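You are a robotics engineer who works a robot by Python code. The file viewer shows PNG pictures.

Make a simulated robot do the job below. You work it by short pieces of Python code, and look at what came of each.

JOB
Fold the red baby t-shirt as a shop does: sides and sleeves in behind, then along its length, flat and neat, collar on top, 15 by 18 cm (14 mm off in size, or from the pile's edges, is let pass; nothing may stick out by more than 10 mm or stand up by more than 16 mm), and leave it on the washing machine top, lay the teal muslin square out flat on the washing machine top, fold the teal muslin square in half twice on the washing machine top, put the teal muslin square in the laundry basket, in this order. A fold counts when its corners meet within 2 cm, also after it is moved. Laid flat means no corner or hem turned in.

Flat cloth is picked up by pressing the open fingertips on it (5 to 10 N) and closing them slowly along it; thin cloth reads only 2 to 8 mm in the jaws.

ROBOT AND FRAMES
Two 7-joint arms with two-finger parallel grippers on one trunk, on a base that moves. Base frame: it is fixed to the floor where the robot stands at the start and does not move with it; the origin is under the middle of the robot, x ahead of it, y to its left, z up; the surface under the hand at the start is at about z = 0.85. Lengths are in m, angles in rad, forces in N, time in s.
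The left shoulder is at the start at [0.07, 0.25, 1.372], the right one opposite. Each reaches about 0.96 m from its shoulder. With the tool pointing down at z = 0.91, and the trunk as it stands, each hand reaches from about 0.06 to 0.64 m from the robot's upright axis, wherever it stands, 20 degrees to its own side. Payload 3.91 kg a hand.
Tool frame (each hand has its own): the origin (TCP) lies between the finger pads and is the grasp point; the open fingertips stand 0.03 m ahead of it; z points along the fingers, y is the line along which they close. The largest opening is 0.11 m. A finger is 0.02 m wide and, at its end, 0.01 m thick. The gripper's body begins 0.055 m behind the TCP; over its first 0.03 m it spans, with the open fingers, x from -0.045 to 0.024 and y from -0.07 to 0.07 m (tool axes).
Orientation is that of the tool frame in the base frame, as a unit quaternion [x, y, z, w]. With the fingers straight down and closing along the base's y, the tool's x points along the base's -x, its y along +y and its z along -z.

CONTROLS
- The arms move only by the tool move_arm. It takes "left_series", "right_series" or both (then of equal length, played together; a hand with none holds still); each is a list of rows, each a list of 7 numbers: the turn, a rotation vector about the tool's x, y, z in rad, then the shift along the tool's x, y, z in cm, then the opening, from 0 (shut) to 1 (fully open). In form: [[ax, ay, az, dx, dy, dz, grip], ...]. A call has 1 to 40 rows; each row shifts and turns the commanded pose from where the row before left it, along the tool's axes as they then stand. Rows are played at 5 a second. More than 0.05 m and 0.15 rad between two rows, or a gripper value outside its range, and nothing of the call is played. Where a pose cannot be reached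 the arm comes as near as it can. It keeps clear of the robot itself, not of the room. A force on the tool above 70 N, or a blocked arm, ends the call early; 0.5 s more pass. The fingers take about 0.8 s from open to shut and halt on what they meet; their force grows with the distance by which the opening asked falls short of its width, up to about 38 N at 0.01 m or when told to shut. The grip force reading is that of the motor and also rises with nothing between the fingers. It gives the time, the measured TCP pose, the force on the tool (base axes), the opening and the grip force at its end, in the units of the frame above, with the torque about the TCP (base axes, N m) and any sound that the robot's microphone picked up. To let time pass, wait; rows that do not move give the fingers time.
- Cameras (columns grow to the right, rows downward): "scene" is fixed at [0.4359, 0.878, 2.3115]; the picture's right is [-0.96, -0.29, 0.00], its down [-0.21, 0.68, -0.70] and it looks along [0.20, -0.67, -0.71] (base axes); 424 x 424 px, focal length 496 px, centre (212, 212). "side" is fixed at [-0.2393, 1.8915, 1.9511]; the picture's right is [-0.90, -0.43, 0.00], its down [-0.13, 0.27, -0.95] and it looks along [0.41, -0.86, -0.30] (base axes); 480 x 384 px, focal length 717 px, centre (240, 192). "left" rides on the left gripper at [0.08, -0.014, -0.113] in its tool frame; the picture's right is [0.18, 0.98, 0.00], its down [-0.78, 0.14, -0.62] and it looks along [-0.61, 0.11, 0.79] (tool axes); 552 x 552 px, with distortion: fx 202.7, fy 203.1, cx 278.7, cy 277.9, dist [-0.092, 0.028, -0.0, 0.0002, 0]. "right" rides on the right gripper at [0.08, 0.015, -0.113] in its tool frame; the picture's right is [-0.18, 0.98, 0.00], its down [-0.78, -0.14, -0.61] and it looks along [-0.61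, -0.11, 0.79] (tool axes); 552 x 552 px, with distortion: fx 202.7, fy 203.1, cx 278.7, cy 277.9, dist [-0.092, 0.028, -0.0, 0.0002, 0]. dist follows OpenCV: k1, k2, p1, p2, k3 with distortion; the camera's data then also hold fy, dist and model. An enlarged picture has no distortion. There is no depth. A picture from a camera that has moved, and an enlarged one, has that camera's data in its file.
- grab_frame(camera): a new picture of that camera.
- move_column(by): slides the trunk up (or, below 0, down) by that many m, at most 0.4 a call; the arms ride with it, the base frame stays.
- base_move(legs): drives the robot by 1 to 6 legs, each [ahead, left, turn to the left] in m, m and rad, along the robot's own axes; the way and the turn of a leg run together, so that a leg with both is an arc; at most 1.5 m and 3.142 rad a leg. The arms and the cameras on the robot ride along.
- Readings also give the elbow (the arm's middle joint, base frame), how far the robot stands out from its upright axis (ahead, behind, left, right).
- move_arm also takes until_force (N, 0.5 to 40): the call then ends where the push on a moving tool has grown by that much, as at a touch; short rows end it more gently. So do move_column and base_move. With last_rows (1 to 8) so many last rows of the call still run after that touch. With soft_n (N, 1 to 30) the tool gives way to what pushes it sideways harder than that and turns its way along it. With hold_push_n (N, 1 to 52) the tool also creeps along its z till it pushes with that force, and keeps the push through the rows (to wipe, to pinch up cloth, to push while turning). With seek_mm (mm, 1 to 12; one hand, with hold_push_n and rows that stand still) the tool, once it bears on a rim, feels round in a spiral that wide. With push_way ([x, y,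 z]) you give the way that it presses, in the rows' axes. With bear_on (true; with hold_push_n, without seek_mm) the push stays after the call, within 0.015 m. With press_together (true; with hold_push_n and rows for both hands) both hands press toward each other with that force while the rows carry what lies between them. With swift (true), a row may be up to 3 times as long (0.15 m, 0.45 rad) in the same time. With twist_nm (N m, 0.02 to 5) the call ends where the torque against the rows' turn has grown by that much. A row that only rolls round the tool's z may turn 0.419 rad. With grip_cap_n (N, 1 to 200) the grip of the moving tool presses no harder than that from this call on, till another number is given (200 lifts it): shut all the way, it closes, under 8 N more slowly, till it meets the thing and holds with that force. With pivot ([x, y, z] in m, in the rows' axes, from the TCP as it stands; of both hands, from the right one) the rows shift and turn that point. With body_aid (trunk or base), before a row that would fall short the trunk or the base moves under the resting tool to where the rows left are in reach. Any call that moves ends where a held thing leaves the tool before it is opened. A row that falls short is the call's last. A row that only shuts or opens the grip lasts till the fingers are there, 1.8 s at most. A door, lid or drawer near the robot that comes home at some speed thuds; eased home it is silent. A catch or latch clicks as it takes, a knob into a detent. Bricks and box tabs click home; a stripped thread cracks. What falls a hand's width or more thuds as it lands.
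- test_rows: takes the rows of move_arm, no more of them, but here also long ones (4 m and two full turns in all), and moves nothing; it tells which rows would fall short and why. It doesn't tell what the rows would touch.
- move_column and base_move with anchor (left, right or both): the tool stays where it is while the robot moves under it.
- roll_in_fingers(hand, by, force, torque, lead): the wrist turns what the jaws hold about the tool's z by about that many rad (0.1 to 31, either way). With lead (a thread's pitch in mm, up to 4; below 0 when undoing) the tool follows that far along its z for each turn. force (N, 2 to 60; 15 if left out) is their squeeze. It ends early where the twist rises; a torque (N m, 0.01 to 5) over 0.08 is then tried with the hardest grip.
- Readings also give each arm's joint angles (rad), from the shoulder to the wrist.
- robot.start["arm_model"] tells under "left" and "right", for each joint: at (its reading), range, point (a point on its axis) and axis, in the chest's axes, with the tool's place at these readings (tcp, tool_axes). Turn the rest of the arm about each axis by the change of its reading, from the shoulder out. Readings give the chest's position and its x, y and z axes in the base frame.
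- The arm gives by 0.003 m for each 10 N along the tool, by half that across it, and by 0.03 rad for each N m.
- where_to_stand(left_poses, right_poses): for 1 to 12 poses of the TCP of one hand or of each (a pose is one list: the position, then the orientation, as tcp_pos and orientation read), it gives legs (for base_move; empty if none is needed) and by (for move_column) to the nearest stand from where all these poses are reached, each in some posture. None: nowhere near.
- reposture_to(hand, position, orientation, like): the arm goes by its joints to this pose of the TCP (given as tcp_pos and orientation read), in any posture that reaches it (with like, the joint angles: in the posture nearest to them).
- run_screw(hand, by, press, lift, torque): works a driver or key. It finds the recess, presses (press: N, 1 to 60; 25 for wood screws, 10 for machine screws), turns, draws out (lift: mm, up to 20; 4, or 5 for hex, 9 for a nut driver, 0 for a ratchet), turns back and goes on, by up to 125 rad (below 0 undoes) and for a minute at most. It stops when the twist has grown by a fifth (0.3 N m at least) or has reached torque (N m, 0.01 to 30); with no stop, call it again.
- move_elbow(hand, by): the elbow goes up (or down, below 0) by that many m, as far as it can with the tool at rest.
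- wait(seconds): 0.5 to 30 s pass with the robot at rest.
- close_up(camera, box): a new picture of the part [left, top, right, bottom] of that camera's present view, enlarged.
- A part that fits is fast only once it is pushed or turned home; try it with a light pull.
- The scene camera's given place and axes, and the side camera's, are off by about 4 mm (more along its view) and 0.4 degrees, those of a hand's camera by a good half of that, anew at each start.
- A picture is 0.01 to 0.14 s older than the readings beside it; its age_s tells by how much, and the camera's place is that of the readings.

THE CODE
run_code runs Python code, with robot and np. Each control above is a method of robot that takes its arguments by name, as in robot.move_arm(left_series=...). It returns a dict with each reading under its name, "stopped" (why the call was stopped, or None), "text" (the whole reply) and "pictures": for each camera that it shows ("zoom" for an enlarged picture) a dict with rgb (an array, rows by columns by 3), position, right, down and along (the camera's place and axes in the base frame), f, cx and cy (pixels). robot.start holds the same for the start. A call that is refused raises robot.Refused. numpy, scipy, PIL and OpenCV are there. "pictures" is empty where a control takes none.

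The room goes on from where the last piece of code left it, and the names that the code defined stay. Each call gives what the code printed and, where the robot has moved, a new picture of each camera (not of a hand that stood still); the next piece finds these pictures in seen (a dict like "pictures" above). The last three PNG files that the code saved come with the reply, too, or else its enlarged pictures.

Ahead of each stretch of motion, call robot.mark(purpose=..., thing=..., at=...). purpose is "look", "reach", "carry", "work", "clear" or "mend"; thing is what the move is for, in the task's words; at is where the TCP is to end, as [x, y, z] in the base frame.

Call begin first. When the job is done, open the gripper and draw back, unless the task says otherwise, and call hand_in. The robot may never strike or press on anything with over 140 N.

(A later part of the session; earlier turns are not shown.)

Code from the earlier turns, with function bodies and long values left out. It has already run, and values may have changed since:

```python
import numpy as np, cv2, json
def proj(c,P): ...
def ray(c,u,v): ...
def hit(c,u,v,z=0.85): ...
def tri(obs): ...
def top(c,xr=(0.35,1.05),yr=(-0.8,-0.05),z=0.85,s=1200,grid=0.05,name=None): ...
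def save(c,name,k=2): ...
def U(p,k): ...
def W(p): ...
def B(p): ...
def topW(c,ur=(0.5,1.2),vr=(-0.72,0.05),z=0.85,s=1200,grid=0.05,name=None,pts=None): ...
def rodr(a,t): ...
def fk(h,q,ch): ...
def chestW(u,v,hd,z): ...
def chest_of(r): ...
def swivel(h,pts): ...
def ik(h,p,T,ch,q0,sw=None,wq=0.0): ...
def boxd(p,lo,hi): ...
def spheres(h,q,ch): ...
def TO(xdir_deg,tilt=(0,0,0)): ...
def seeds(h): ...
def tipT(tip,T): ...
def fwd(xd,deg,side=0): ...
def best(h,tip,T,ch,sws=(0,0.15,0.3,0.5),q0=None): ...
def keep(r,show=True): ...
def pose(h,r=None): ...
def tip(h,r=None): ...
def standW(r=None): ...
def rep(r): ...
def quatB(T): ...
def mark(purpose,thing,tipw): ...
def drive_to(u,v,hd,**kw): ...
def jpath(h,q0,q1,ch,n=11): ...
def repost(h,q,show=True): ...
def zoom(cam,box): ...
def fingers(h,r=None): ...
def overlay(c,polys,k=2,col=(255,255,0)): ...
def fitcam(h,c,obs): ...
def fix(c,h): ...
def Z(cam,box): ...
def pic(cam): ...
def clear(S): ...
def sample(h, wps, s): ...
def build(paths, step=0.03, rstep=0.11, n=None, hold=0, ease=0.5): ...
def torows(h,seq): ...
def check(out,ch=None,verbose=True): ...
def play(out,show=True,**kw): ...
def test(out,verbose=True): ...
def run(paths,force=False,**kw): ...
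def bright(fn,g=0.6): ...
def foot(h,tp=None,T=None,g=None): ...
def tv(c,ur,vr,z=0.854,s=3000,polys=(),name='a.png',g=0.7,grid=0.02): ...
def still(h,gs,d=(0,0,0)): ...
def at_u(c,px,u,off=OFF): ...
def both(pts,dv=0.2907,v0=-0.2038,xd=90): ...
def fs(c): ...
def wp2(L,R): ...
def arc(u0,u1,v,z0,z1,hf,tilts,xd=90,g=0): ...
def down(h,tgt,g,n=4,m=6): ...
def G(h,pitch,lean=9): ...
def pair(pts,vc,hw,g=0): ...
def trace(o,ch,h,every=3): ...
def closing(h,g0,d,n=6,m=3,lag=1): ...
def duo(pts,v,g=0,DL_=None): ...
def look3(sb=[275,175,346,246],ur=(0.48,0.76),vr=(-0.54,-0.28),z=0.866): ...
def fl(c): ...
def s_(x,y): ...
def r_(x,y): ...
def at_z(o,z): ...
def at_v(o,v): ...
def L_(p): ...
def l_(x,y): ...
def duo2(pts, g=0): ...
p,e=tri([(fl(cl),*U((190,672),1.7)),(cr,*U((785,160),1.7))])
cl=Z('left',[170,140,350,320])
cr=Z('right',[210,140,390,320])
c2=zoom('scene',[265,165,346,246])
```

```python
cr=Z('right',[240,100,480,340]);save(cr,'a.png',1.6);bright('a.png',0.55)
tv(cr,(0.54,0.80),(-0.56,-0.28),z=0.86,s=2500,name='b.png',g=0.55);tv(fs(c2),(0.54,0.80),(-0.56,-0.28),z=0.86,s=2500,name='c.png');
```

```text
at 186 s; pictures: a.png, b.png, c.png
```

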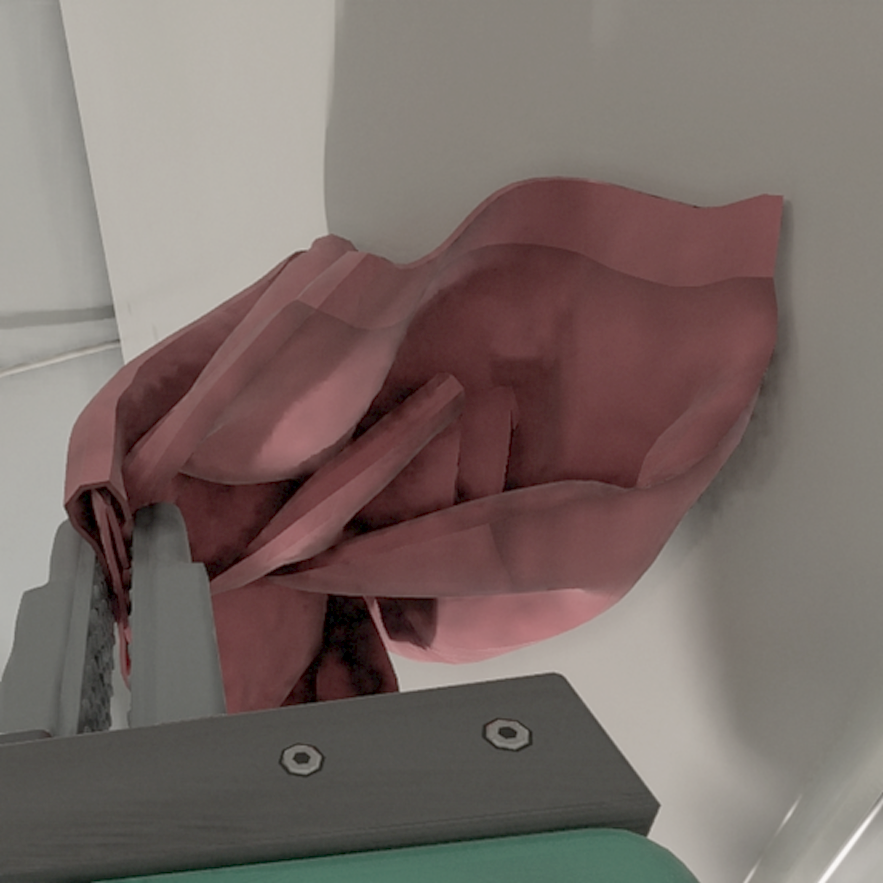

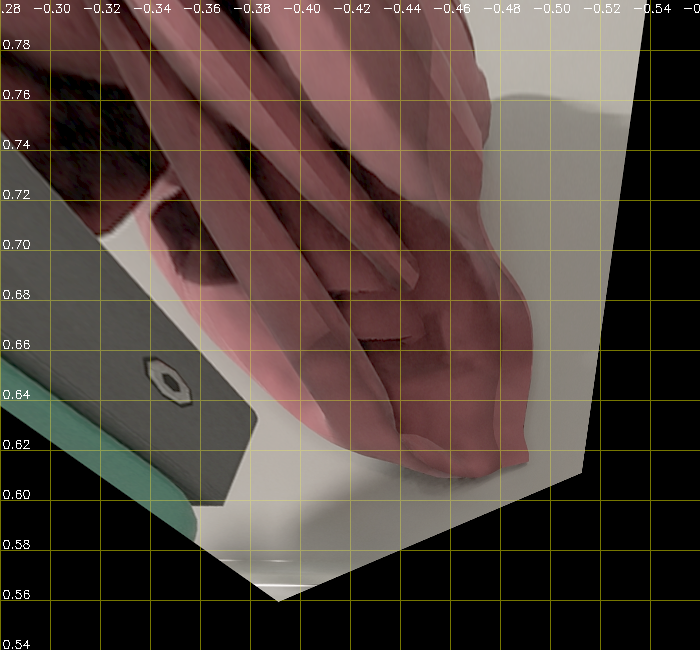

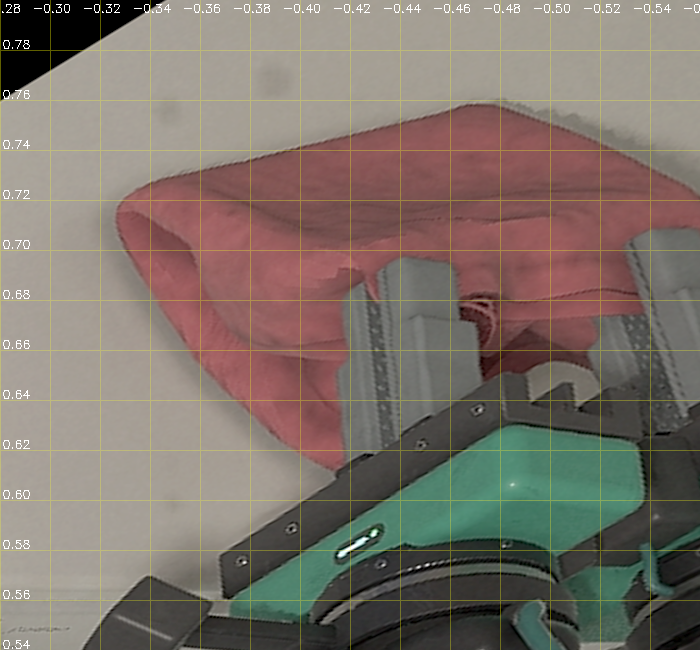

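```python
p,T=pose('right')
play({'right':[(p+np.array([0.0002*i,0,0.001*i]),T,g) for i,g in enumerate([0.012,0.018,0.02,0.02,0.02])]})
cr=Z('right',[220,120,460,360]);save(cr,'a.png',1.6);bright('a.png',0.55)
c2=zoom('scene',[265,165,346,246]);save(c2,'c.png',2)
```

```text
t 191.9 stopped None stand [ 0.2101 -0.2248  0.0236  1.4012]
  left tip [ 0.6451 -0.3511  0.9599] z [ 0.95 -0.17 -0.28] x [ 0.17  0.98 -0.05] F [0.2 0.1 0.3] gap 0.0035 gf 37.7
     q [ 0.31  0.11 -1.49  1.71 -0.96 -1.32 -0.08] elb [0.393 0.055 1.021] sw 0.46 {'top': 0.069}
  right tip [ 0.6632 -0.4396  0.9656] z [ 0.96  0.   -0.27] x [ 0. -1. -0.] F [-0.2 -3.  -0.2] gap 0.0186 gf 0.0
     q [-0.58 -0.03 -0.06  2.12 -0.28 -0.25 -1.34] elb [ 0.081 -0.463  1.056] sw -0.14 {'wall': 0.076, 'top': 0.068}
at 192 s; pictures: scene, right, side, a.png, c.png
```

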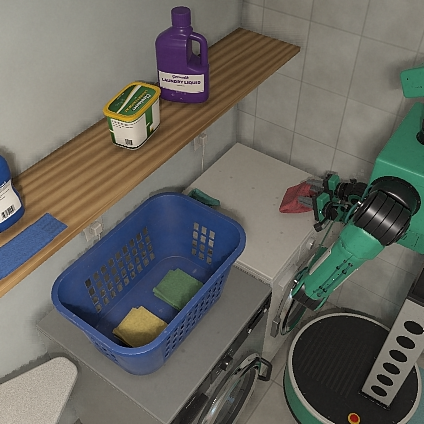

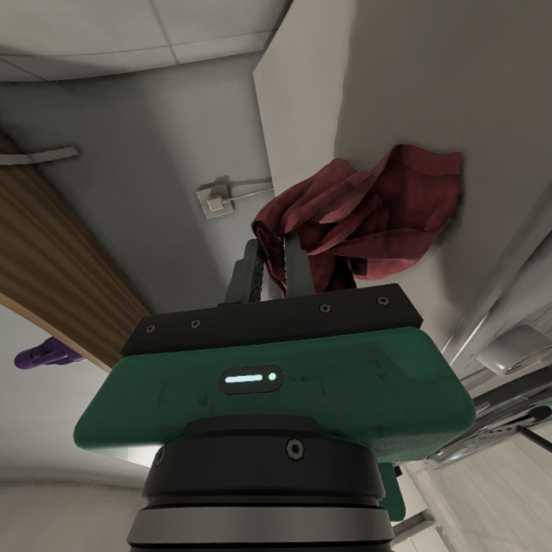

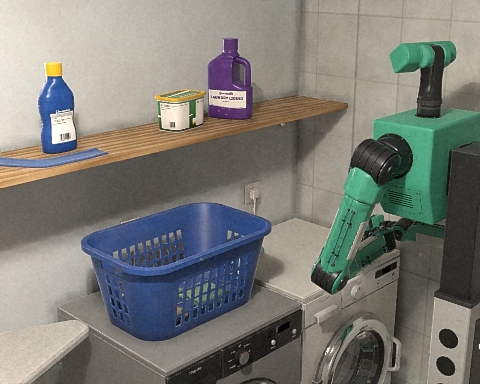

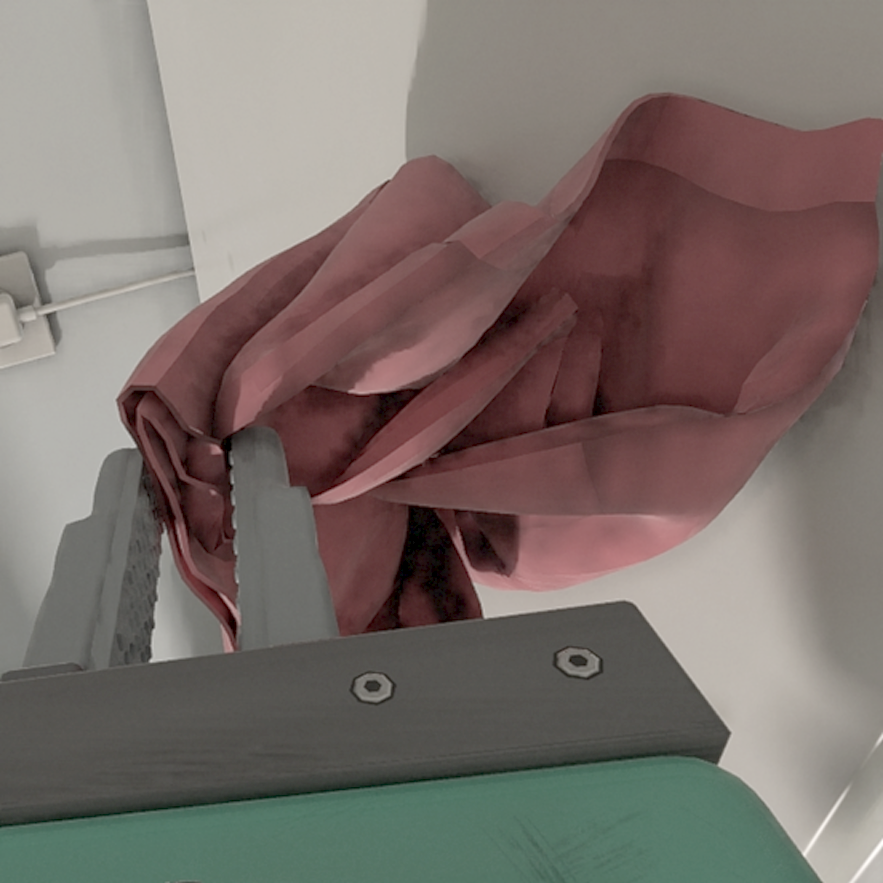

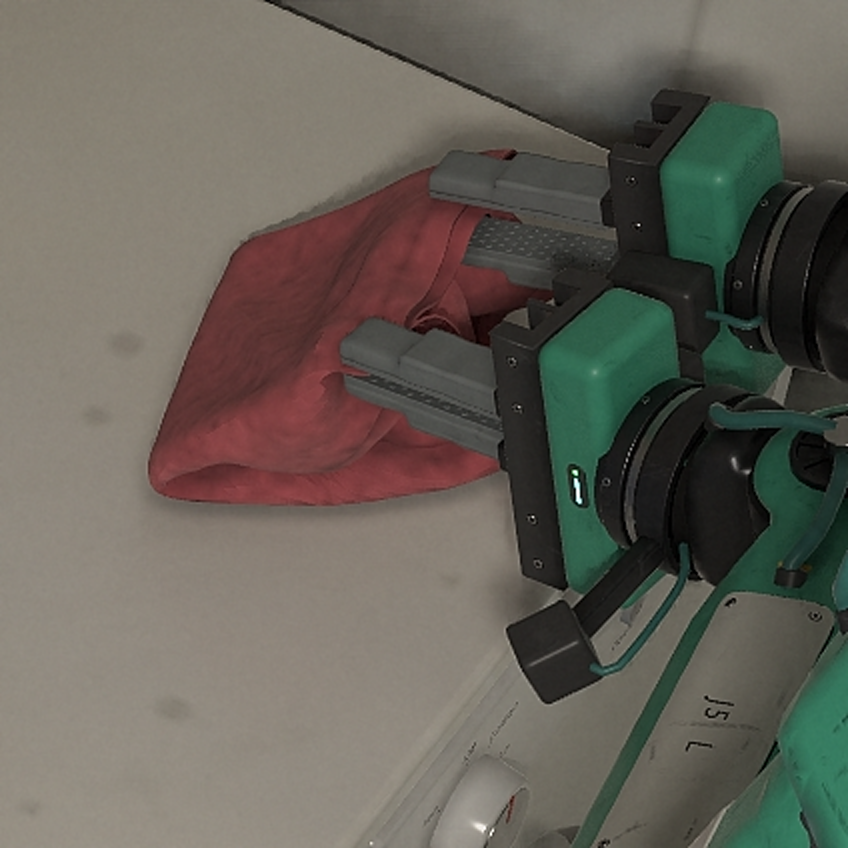

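```python
pl,pr=tip('left'),tip('right')
run({'left':[(pl+[0.004,0,0.016],None,0)],'right':[(pr+[0.004,0,0.017],None,0.02)]},step=0.006)
cr=Z('right',[230,170,390,330]);save(cr,'a.png',1.6);bright('a.png',0.55)
c2=zoom('scene',[265,165,346,246]);save(c2,'c.png',2)
```

```text
chk left 4 err 0.0000 marg [1.46 0.51 1.08 0.78 1.92 0.68 2.89] end sw 0.47 {'top': 0.07}
 chk right 4 err 0.0000 marg [0.58 0.38 2.5  0.36 2.59 1.7  1.66] end sw -0.11 {'top': 0.069}
t 193.7 stopped None stand [ 0.2101 -0.2248  0.0236  1.4012]
  left tip [ 0.6484 -0.3506  0.9761] z [ 0.95 -0.17 -0.28] x [ 0.17  0.98 -0.05] F [ 0.3 -0.4  0. ] gap 0.0035 gf 38.4
     q [ 0.31  0.11 -1.47  1.74 -0.94 -1.33 -0.12] elb [0.396 0.056 1.022] sw 0.46 {}
  right tip [ 0.6669 -0.4396  0.9832] z [ 0.96  0.   -0.27] x [ 0. -1. -0.] F [-0.5 -2.5 -0.3] gap 0.0186 gf 0.0
     q [-0.57 -0.02 -0.07  2.16 -0.28 -0.3  -1.34] elb [ 0.085 -0.467  1.054] sw -0.12 {'wall': 0.077}
at 194 s; pictures: scene, right, left, side, a.png, c.png
```

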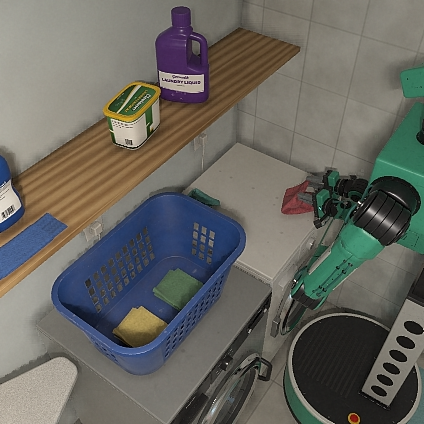

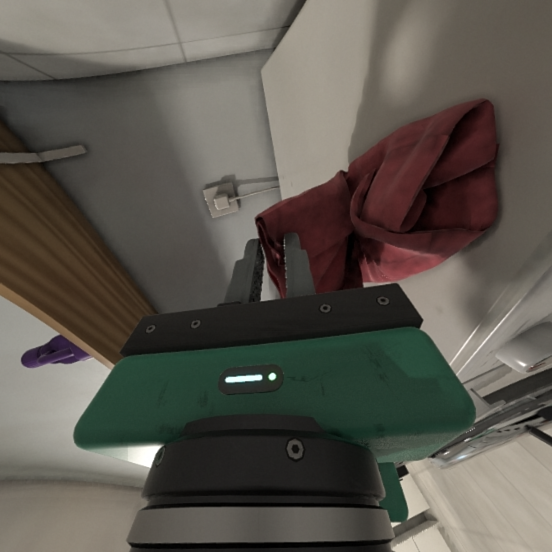

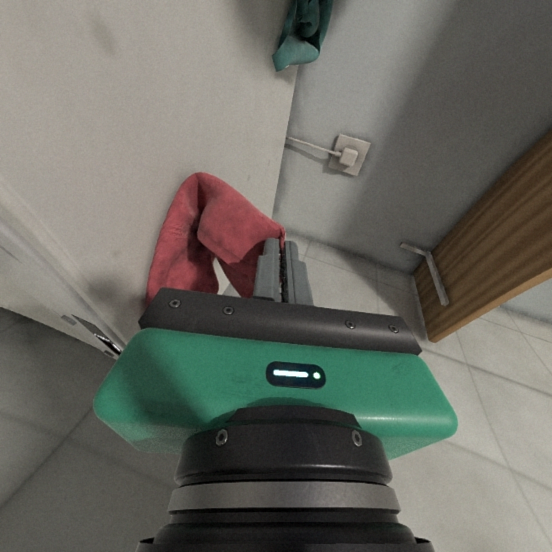

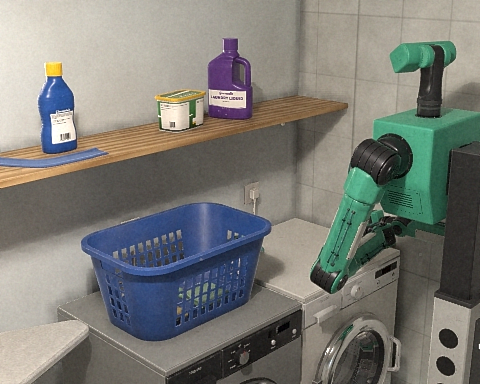

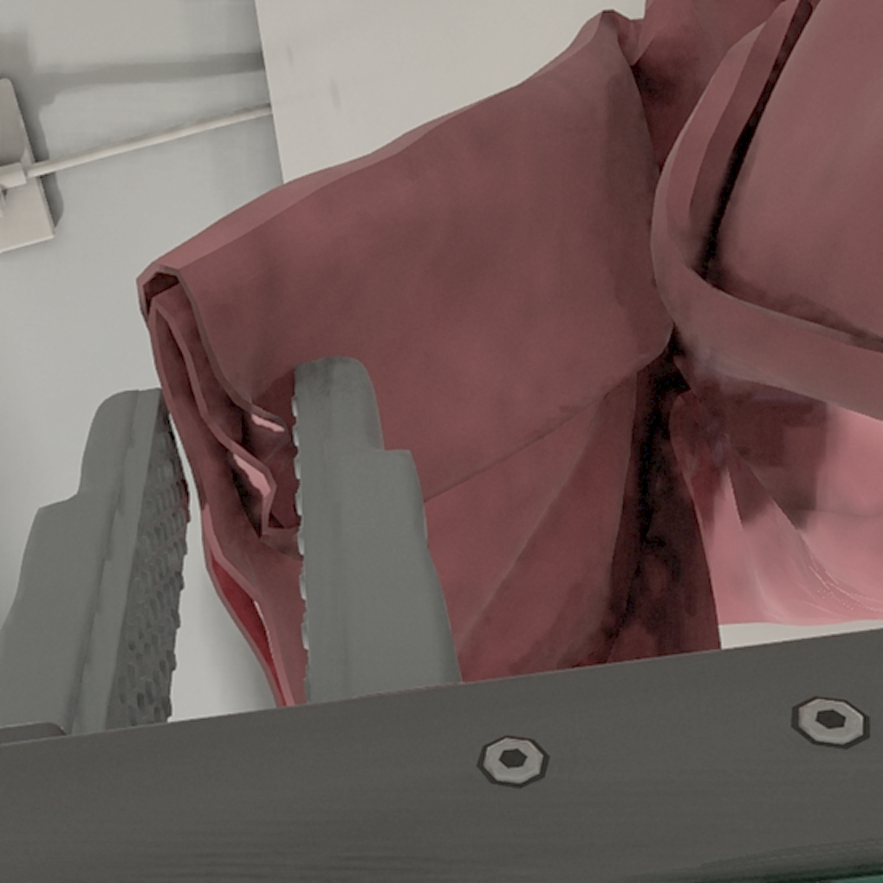

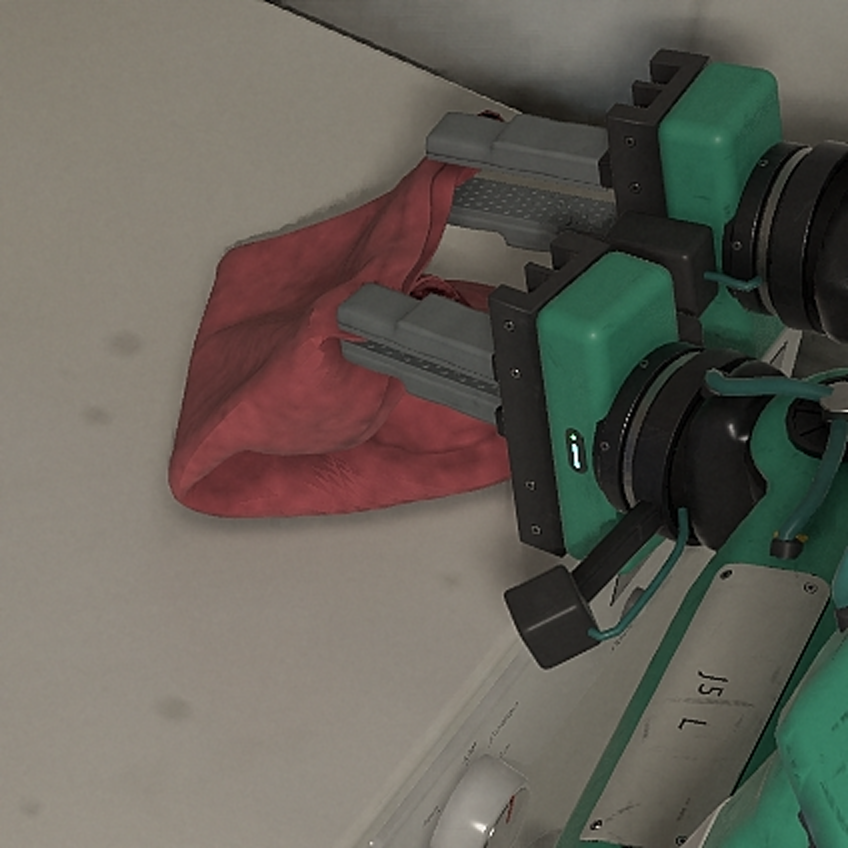

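```python
look3()
print(tip('left'), tip('right'))
```

```text
[ 0.6484 -0.3506  0.9761] [ 0.6669 -0.4396  0.9832]
at 194 s; pictures: a.png, b.png, c.png
```

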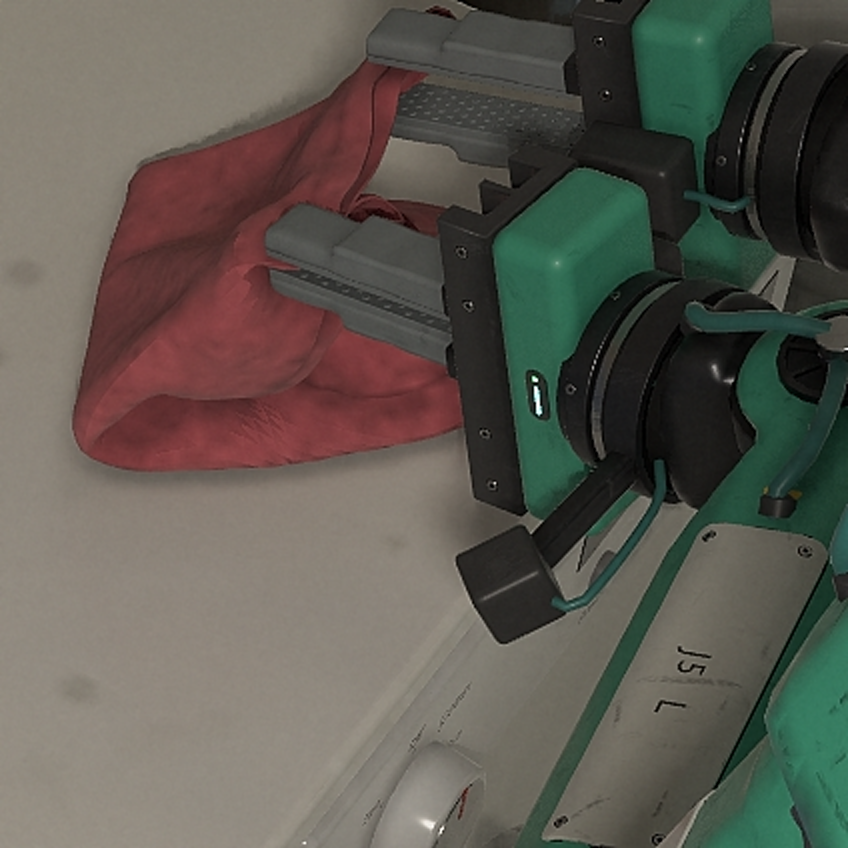

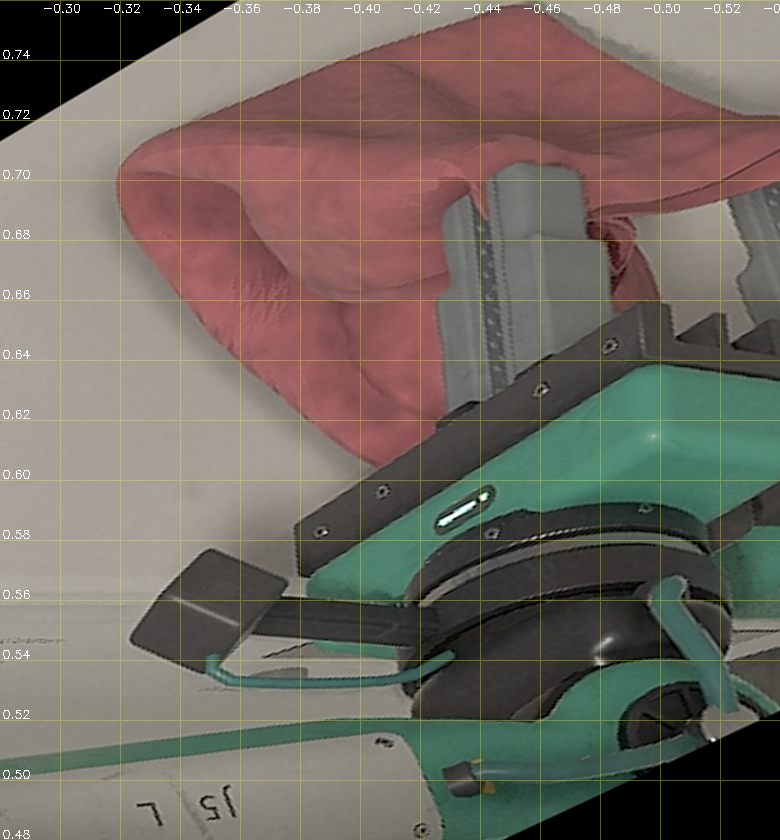

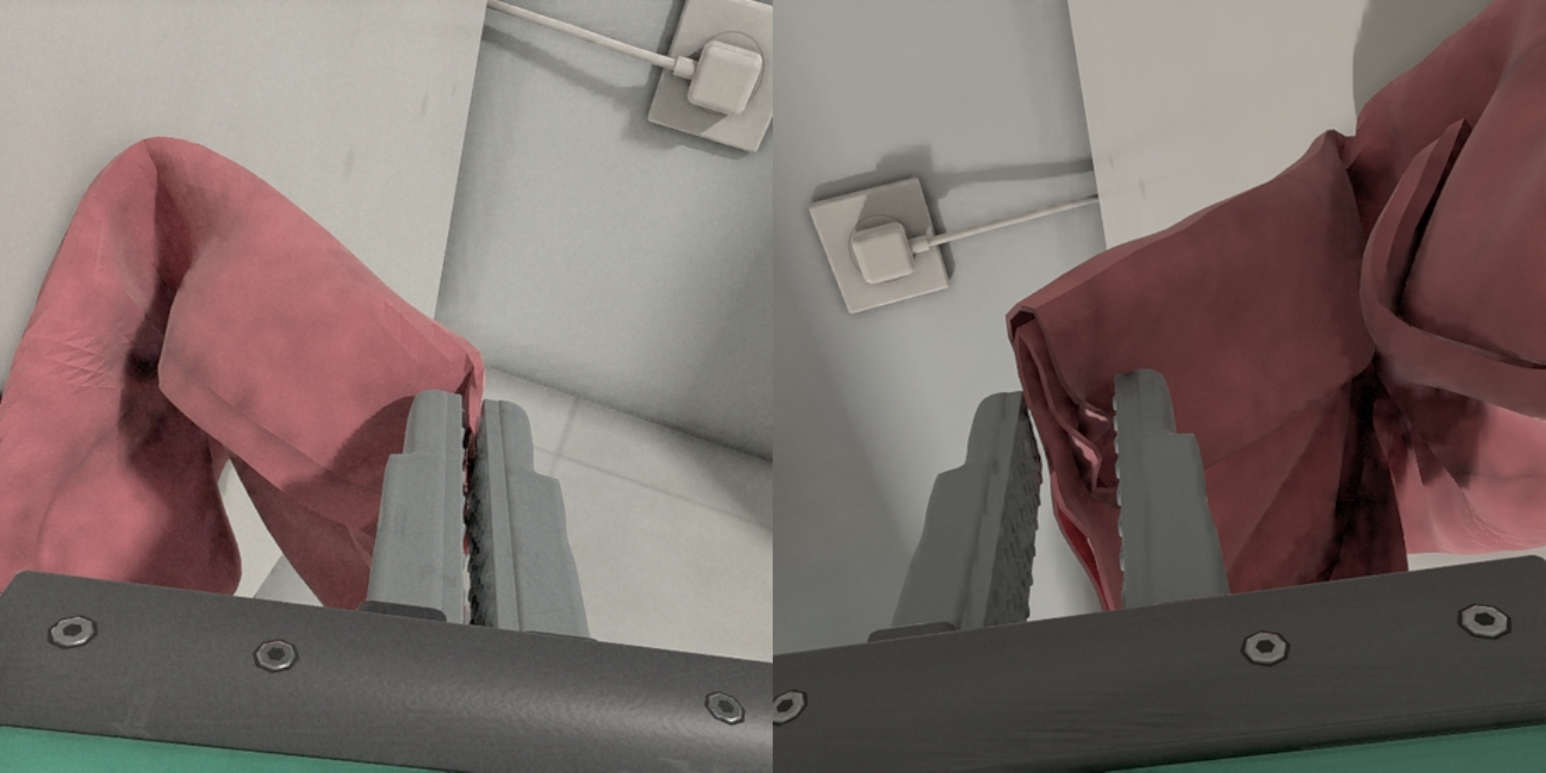

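```python
cs=zoom('scene',[290,160,340,210]);save(cs,'a.png',2);bright('a.png',0.7)
cd=zoom('side',[290,185,370,249]);save(cd,'b.png',2);bright('b.png',0.7)
cr=Z('right',[225,190,335,300]);save(cr,'c.png',2);bright('c.png',0.55)
print(cs['rgb'].shape,cd['rgb'].shape,cr['rgb'].shape)
```

```text
(424, 424, 3) (384, 480, 3) (552, 552, 3)
at 194 s; pictures: a.png, b.png, c.png
```

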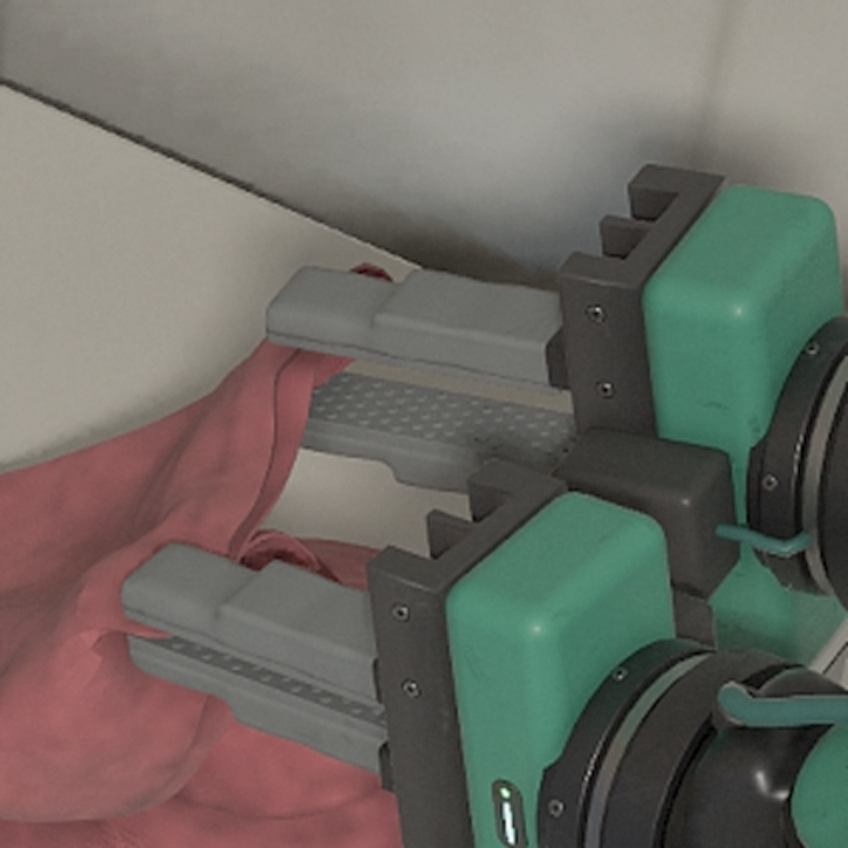

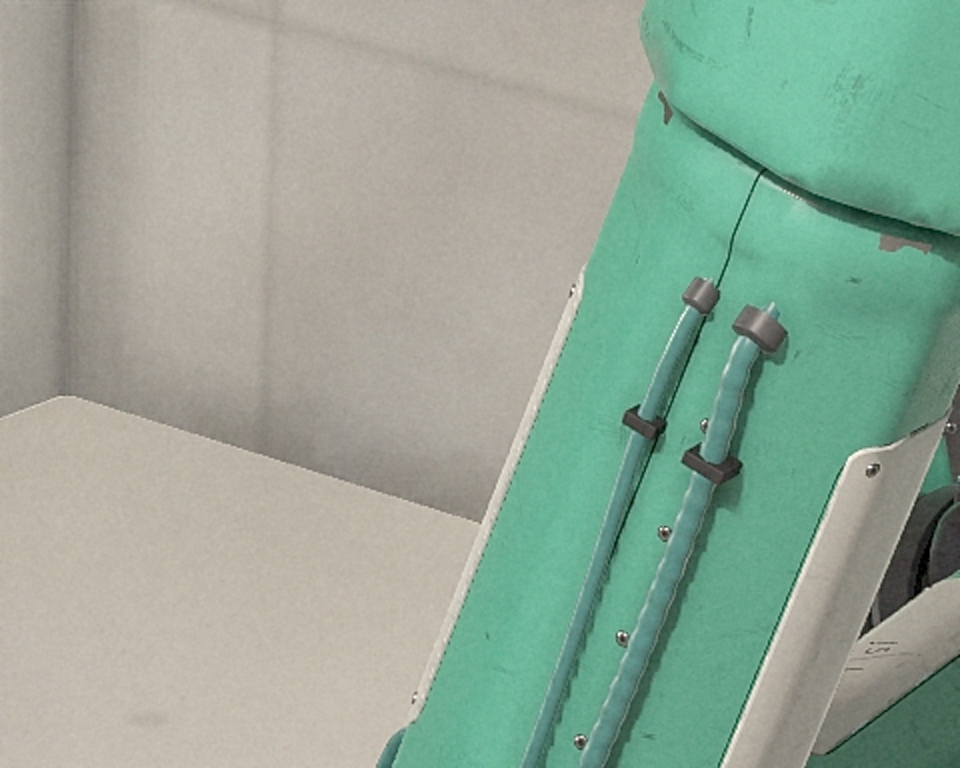

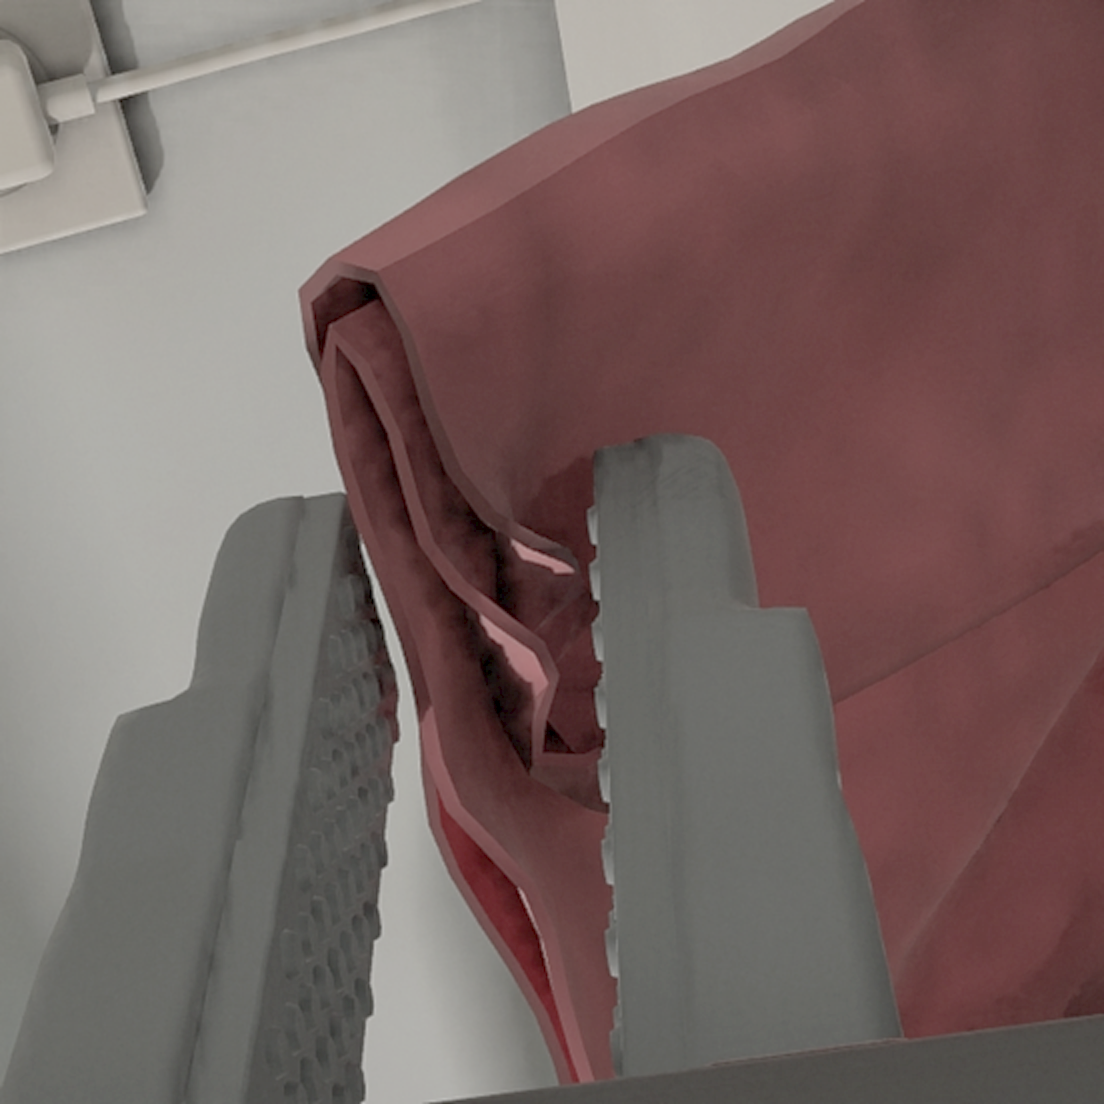

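```python
p,T=pose('right')
P,e=tri([(fs(cs),*U((372,270),2)),(cr,*U((340,280),2))]);print(W(P),e,T.T@(W(P)-p))
# hem edge rays intersected with jaw mid-plane
def plane(c,px,p,n):
    d=W(ray(c,*px));o=W(c['position']);return o+d*((p-o)@n)/(d@n)
for px in [(372,270),(350,362),(316,385),(300,445),(262,530)]:
    for yy in (-0.006,0,0.006):
        Q=plane(fs(cs),U(px,2),p+T[:,1]*yy,T[:,1]);print(px,yy,(T.T@(Q-p)).round(4),Q.round(4))
for px in [(340,280),(500,520),(575,570),(545,680),(430,720),(440,810)]:
    for xx in (0.02,0.01,0,-0.01,-0.02):
        Q=plane(cr,U(px,2),p+T[:,0]*xx,T[:,0]);print(px,xx,(T.T@(Q-p)).round(4))
print(T.round(2))
```

```text
[ 0.6627 -0.4664  0.9869] [0.003847919920579608, 0.003847919920579173] [ 0.0268 -0.0025  0.0249]
(372, 270) -0.006 [ 0.0159 -0.006   0.0194] [ 0.6583 -0.4555  0.9918]
(372, 270) 0 [0.0237 0.     0.0241] [ 0.6612 -0.4633  0.9847]
(372, 270) 0.006 [0.0315 0.006  0.0288] [ 0.6642 -0.471   0.9777]
(350, 362) -0.006 [-0.0199 -0.006   0.0065] [ 0.6459 -0.4197  0.9954]
(350, 362) 0 [-0.0124  0.      0.0112] [ 0.6487 -0.4273  0.9883]
(350, 362) 0.006 [-0.0048  0.006   0.0158] [ 0.6516 -0.4348  0.9813]
(316, 385) -0.006 [-0.0308 -0.006   0.0097] [ 0.6489 -0.4088  0.9945]
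(316, 385) 0 [-0.0233 -0.      0.0143] [ 0.6517 -0.4163  0.9875]
(316, 385) 0.006 [-0.0157  0.006   0.019 ] [ 0.6546 -0.4239  0.9804]
(300, 445) -0.006 [-0.0536 -0.006   0.0018] [ 0.6413 -0.3861  0.9967]
(300, 445) 0 [-0.0462  0.      0.0064] [ 0.6441 -0.3934  0.9897]
(300, 445) 0.006 [-0.0388  0.006   0.011 ] [ 0.6469 -0.4008  0.9826]
(262, 530) -0.006 [-0.0863 -0.006  -0.0057] [ 0.6339 -0.3533  0.9988]
(262, 530) 0 [-0.0791  0.     -0.0012] [ 0.6367 -0.3605  0.9918]
(262, 530) 0.006 [-0.0719  0.006   0.0034] [ 0.6395 -0.3677  0.9848]
(340, 280) 0.02 [ 0.02   -0.0098  0.0501]
(340, 280) 0.01 [ 0.01   -0.0146  0.0778]
(340, 280) 0 [-0.     -0.0193  0.1054]
(340, 280) -0.01 [-0.01  -0.024  0.133]
(340, 280) -0.02 [-0.02   -0.0287  0.1607]
(500, 520) 0.02 [0.02   0.0046 0.0026]
(500, 520) 0.01 [0.01   0.0023 0.0222]
(500, 520) 0 [-0.      0.0001  0.0418]
(500, 520) -0.01 [-0.01   -0.0022  0.0613]
(500, 520) -0.02 [-0.02   -0.0045  0.0809]
(575, 570) 0.02 [ 0.02    0.0093 -0.0054]
(575, 570) 0.01 [0.01   0.0079 0.0128]
(575, 570) 0 [0.     0.0064 0.031 ]
(575, 570) -0.01 [-0.01    0.005   0.0492]
(575, 570) -0.02 [-0.02    0.0035  0.0673]
(545, 680) 0.02 [ 0.02    0.0075 -0.0173]
(545, 680) 0.01 [ 0.01    0.0057 -0.0012]
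(545, 680) 0 [0.     0.0039 0.015 ]
(545, 680) -0.01 [-0.01    0.0022  0.0311]
(545, 680) -0.02 [-0.02    0.0004  0.0473]
(430, 720) 0.02 [ 0.02    0.001  -0.0196]
(430, 720) 0.01 [ 0.01   -0.0019 -0.0039]
(430, 720) 0 [-0.     -0.0048  0.0119]
(430, 720) -0.01 [-0.01   -0.0076  0.0276]
(430, 720) -0.02 [-0.02   -0.0105  0.0434]
(440, 810) 0.02 [ 0.02    0.0019 -0.0284]
(440, 810) 0.01 [ 0.01   -0.0008 -0.0141]
(440, 810) 0 [-0.     -0.0035  0.0002]
(440, 810) -0.01 [-0.01   -0.0062  0.0144]
(440, 810) -0.02 [-0.02   -0.009   0.0287]
[[ 0.   -0.27  0.96]
 [-1.    0.    0.  ]
 [-0.   -0.96 -0.27]]
at 194 s; pictures: none, as the robot has not moved
```

```python
p,T=pose('right');t0=tip('right')
t1=t0+T[:,2]*0.011+T[:,1]*0.001+T[:,0]*0.003
mark('mend','red baby t-shirt',t1)
r=run({'right':[(t1,T,0.021)]},step=0.006)
cs=zoom('scene',[290,160,340,210]);save(cs,'a.png',2);bright('a.png',0.7)
cr=Z('right',[225,190,335,300]);save(cr,'c.png',2);bright('c.png',0.55)
```

```text
chk right 3 err 0.0000 marg [0.6  0.39 2.5  0.36 2.59 1.69 1.67] end sw -0.08 {}
t 196.1 stopped None stand [ 0.2101 -0.2248  0.0236  1.4012]
  left tip [ 0.6485 -0.3506  0.9761] z [ 0.95 -0.17 -0.28] x [ 0.17  0.98 -0.05] F [ 0.1 -0.5 -0.1] gap 0.0035 gf 38.4
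     q [ 0.31  0.11 -1.47  1.74 -0.94 -1.33 -0.12] elb [0.396 0.056 1.022] sw 0.46 {}
  right tip [ 0.6773 -0.4433  0.9791] z [ 0.96 -0.   -0.27] x [ 0. -1.  0.] F [-0.4 -2.8  0.2] gap 0.0186 gf 0.1
     q [-0.54 -0.01 -0.06  2.14 -0.27 -0.31 -1.33] elb [ 0.095 -0.471  1.049] sw -0.09 {'wall': 0.073, 'top': 0.078}
at 197 s; pictures: scene, right, side, a.png, c.png
```

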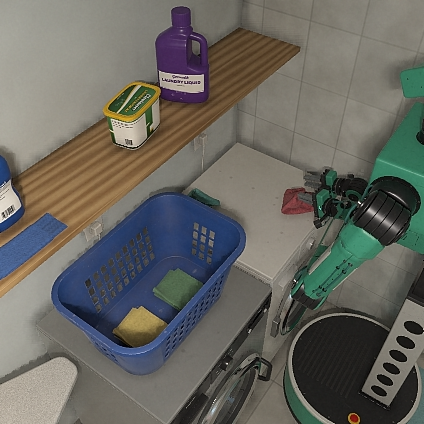

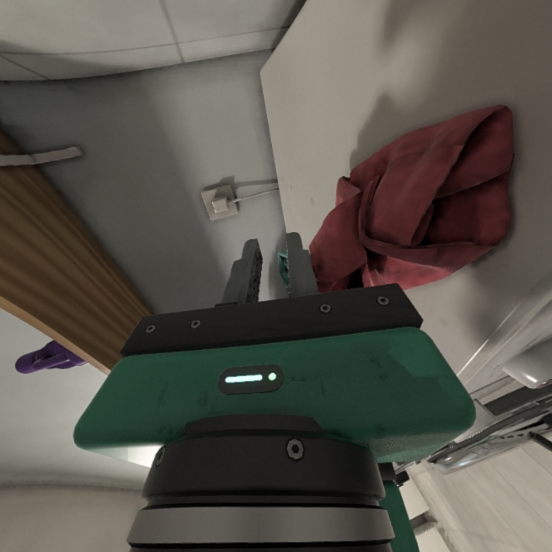

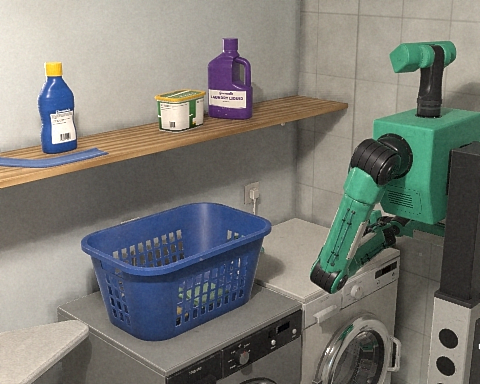

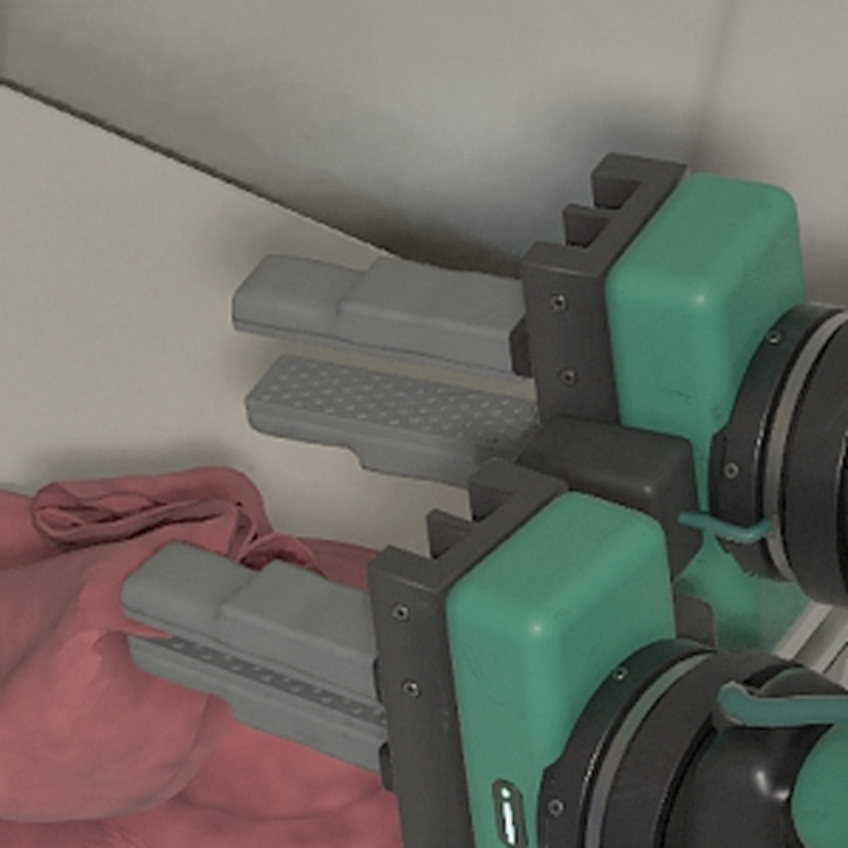

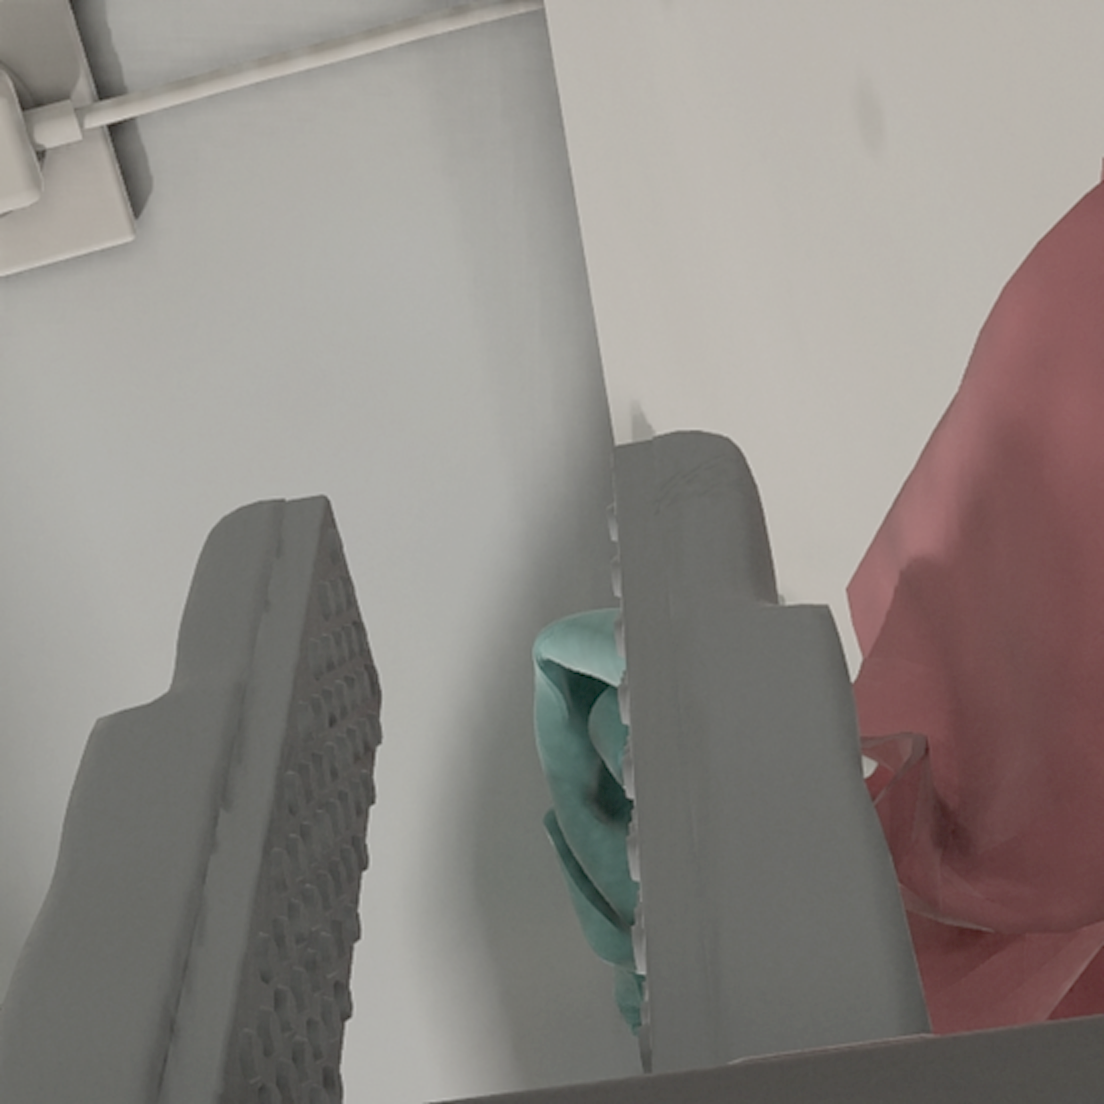

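```python
cs=zoom('scene',[275,170,340,235]);save(cs,'a.png',2);bright('a.png',0.7)
cr=Z('right',[280,90,530,340]);save(cr,'c.png',2);bright('c.png',0.55)
cl=Z('left',[110,120,340,350]);save(cl,'b.png',2);bright('b.png',0.7)
```

```text
at 197 s; pictures: a.png, c.png, b.png
```

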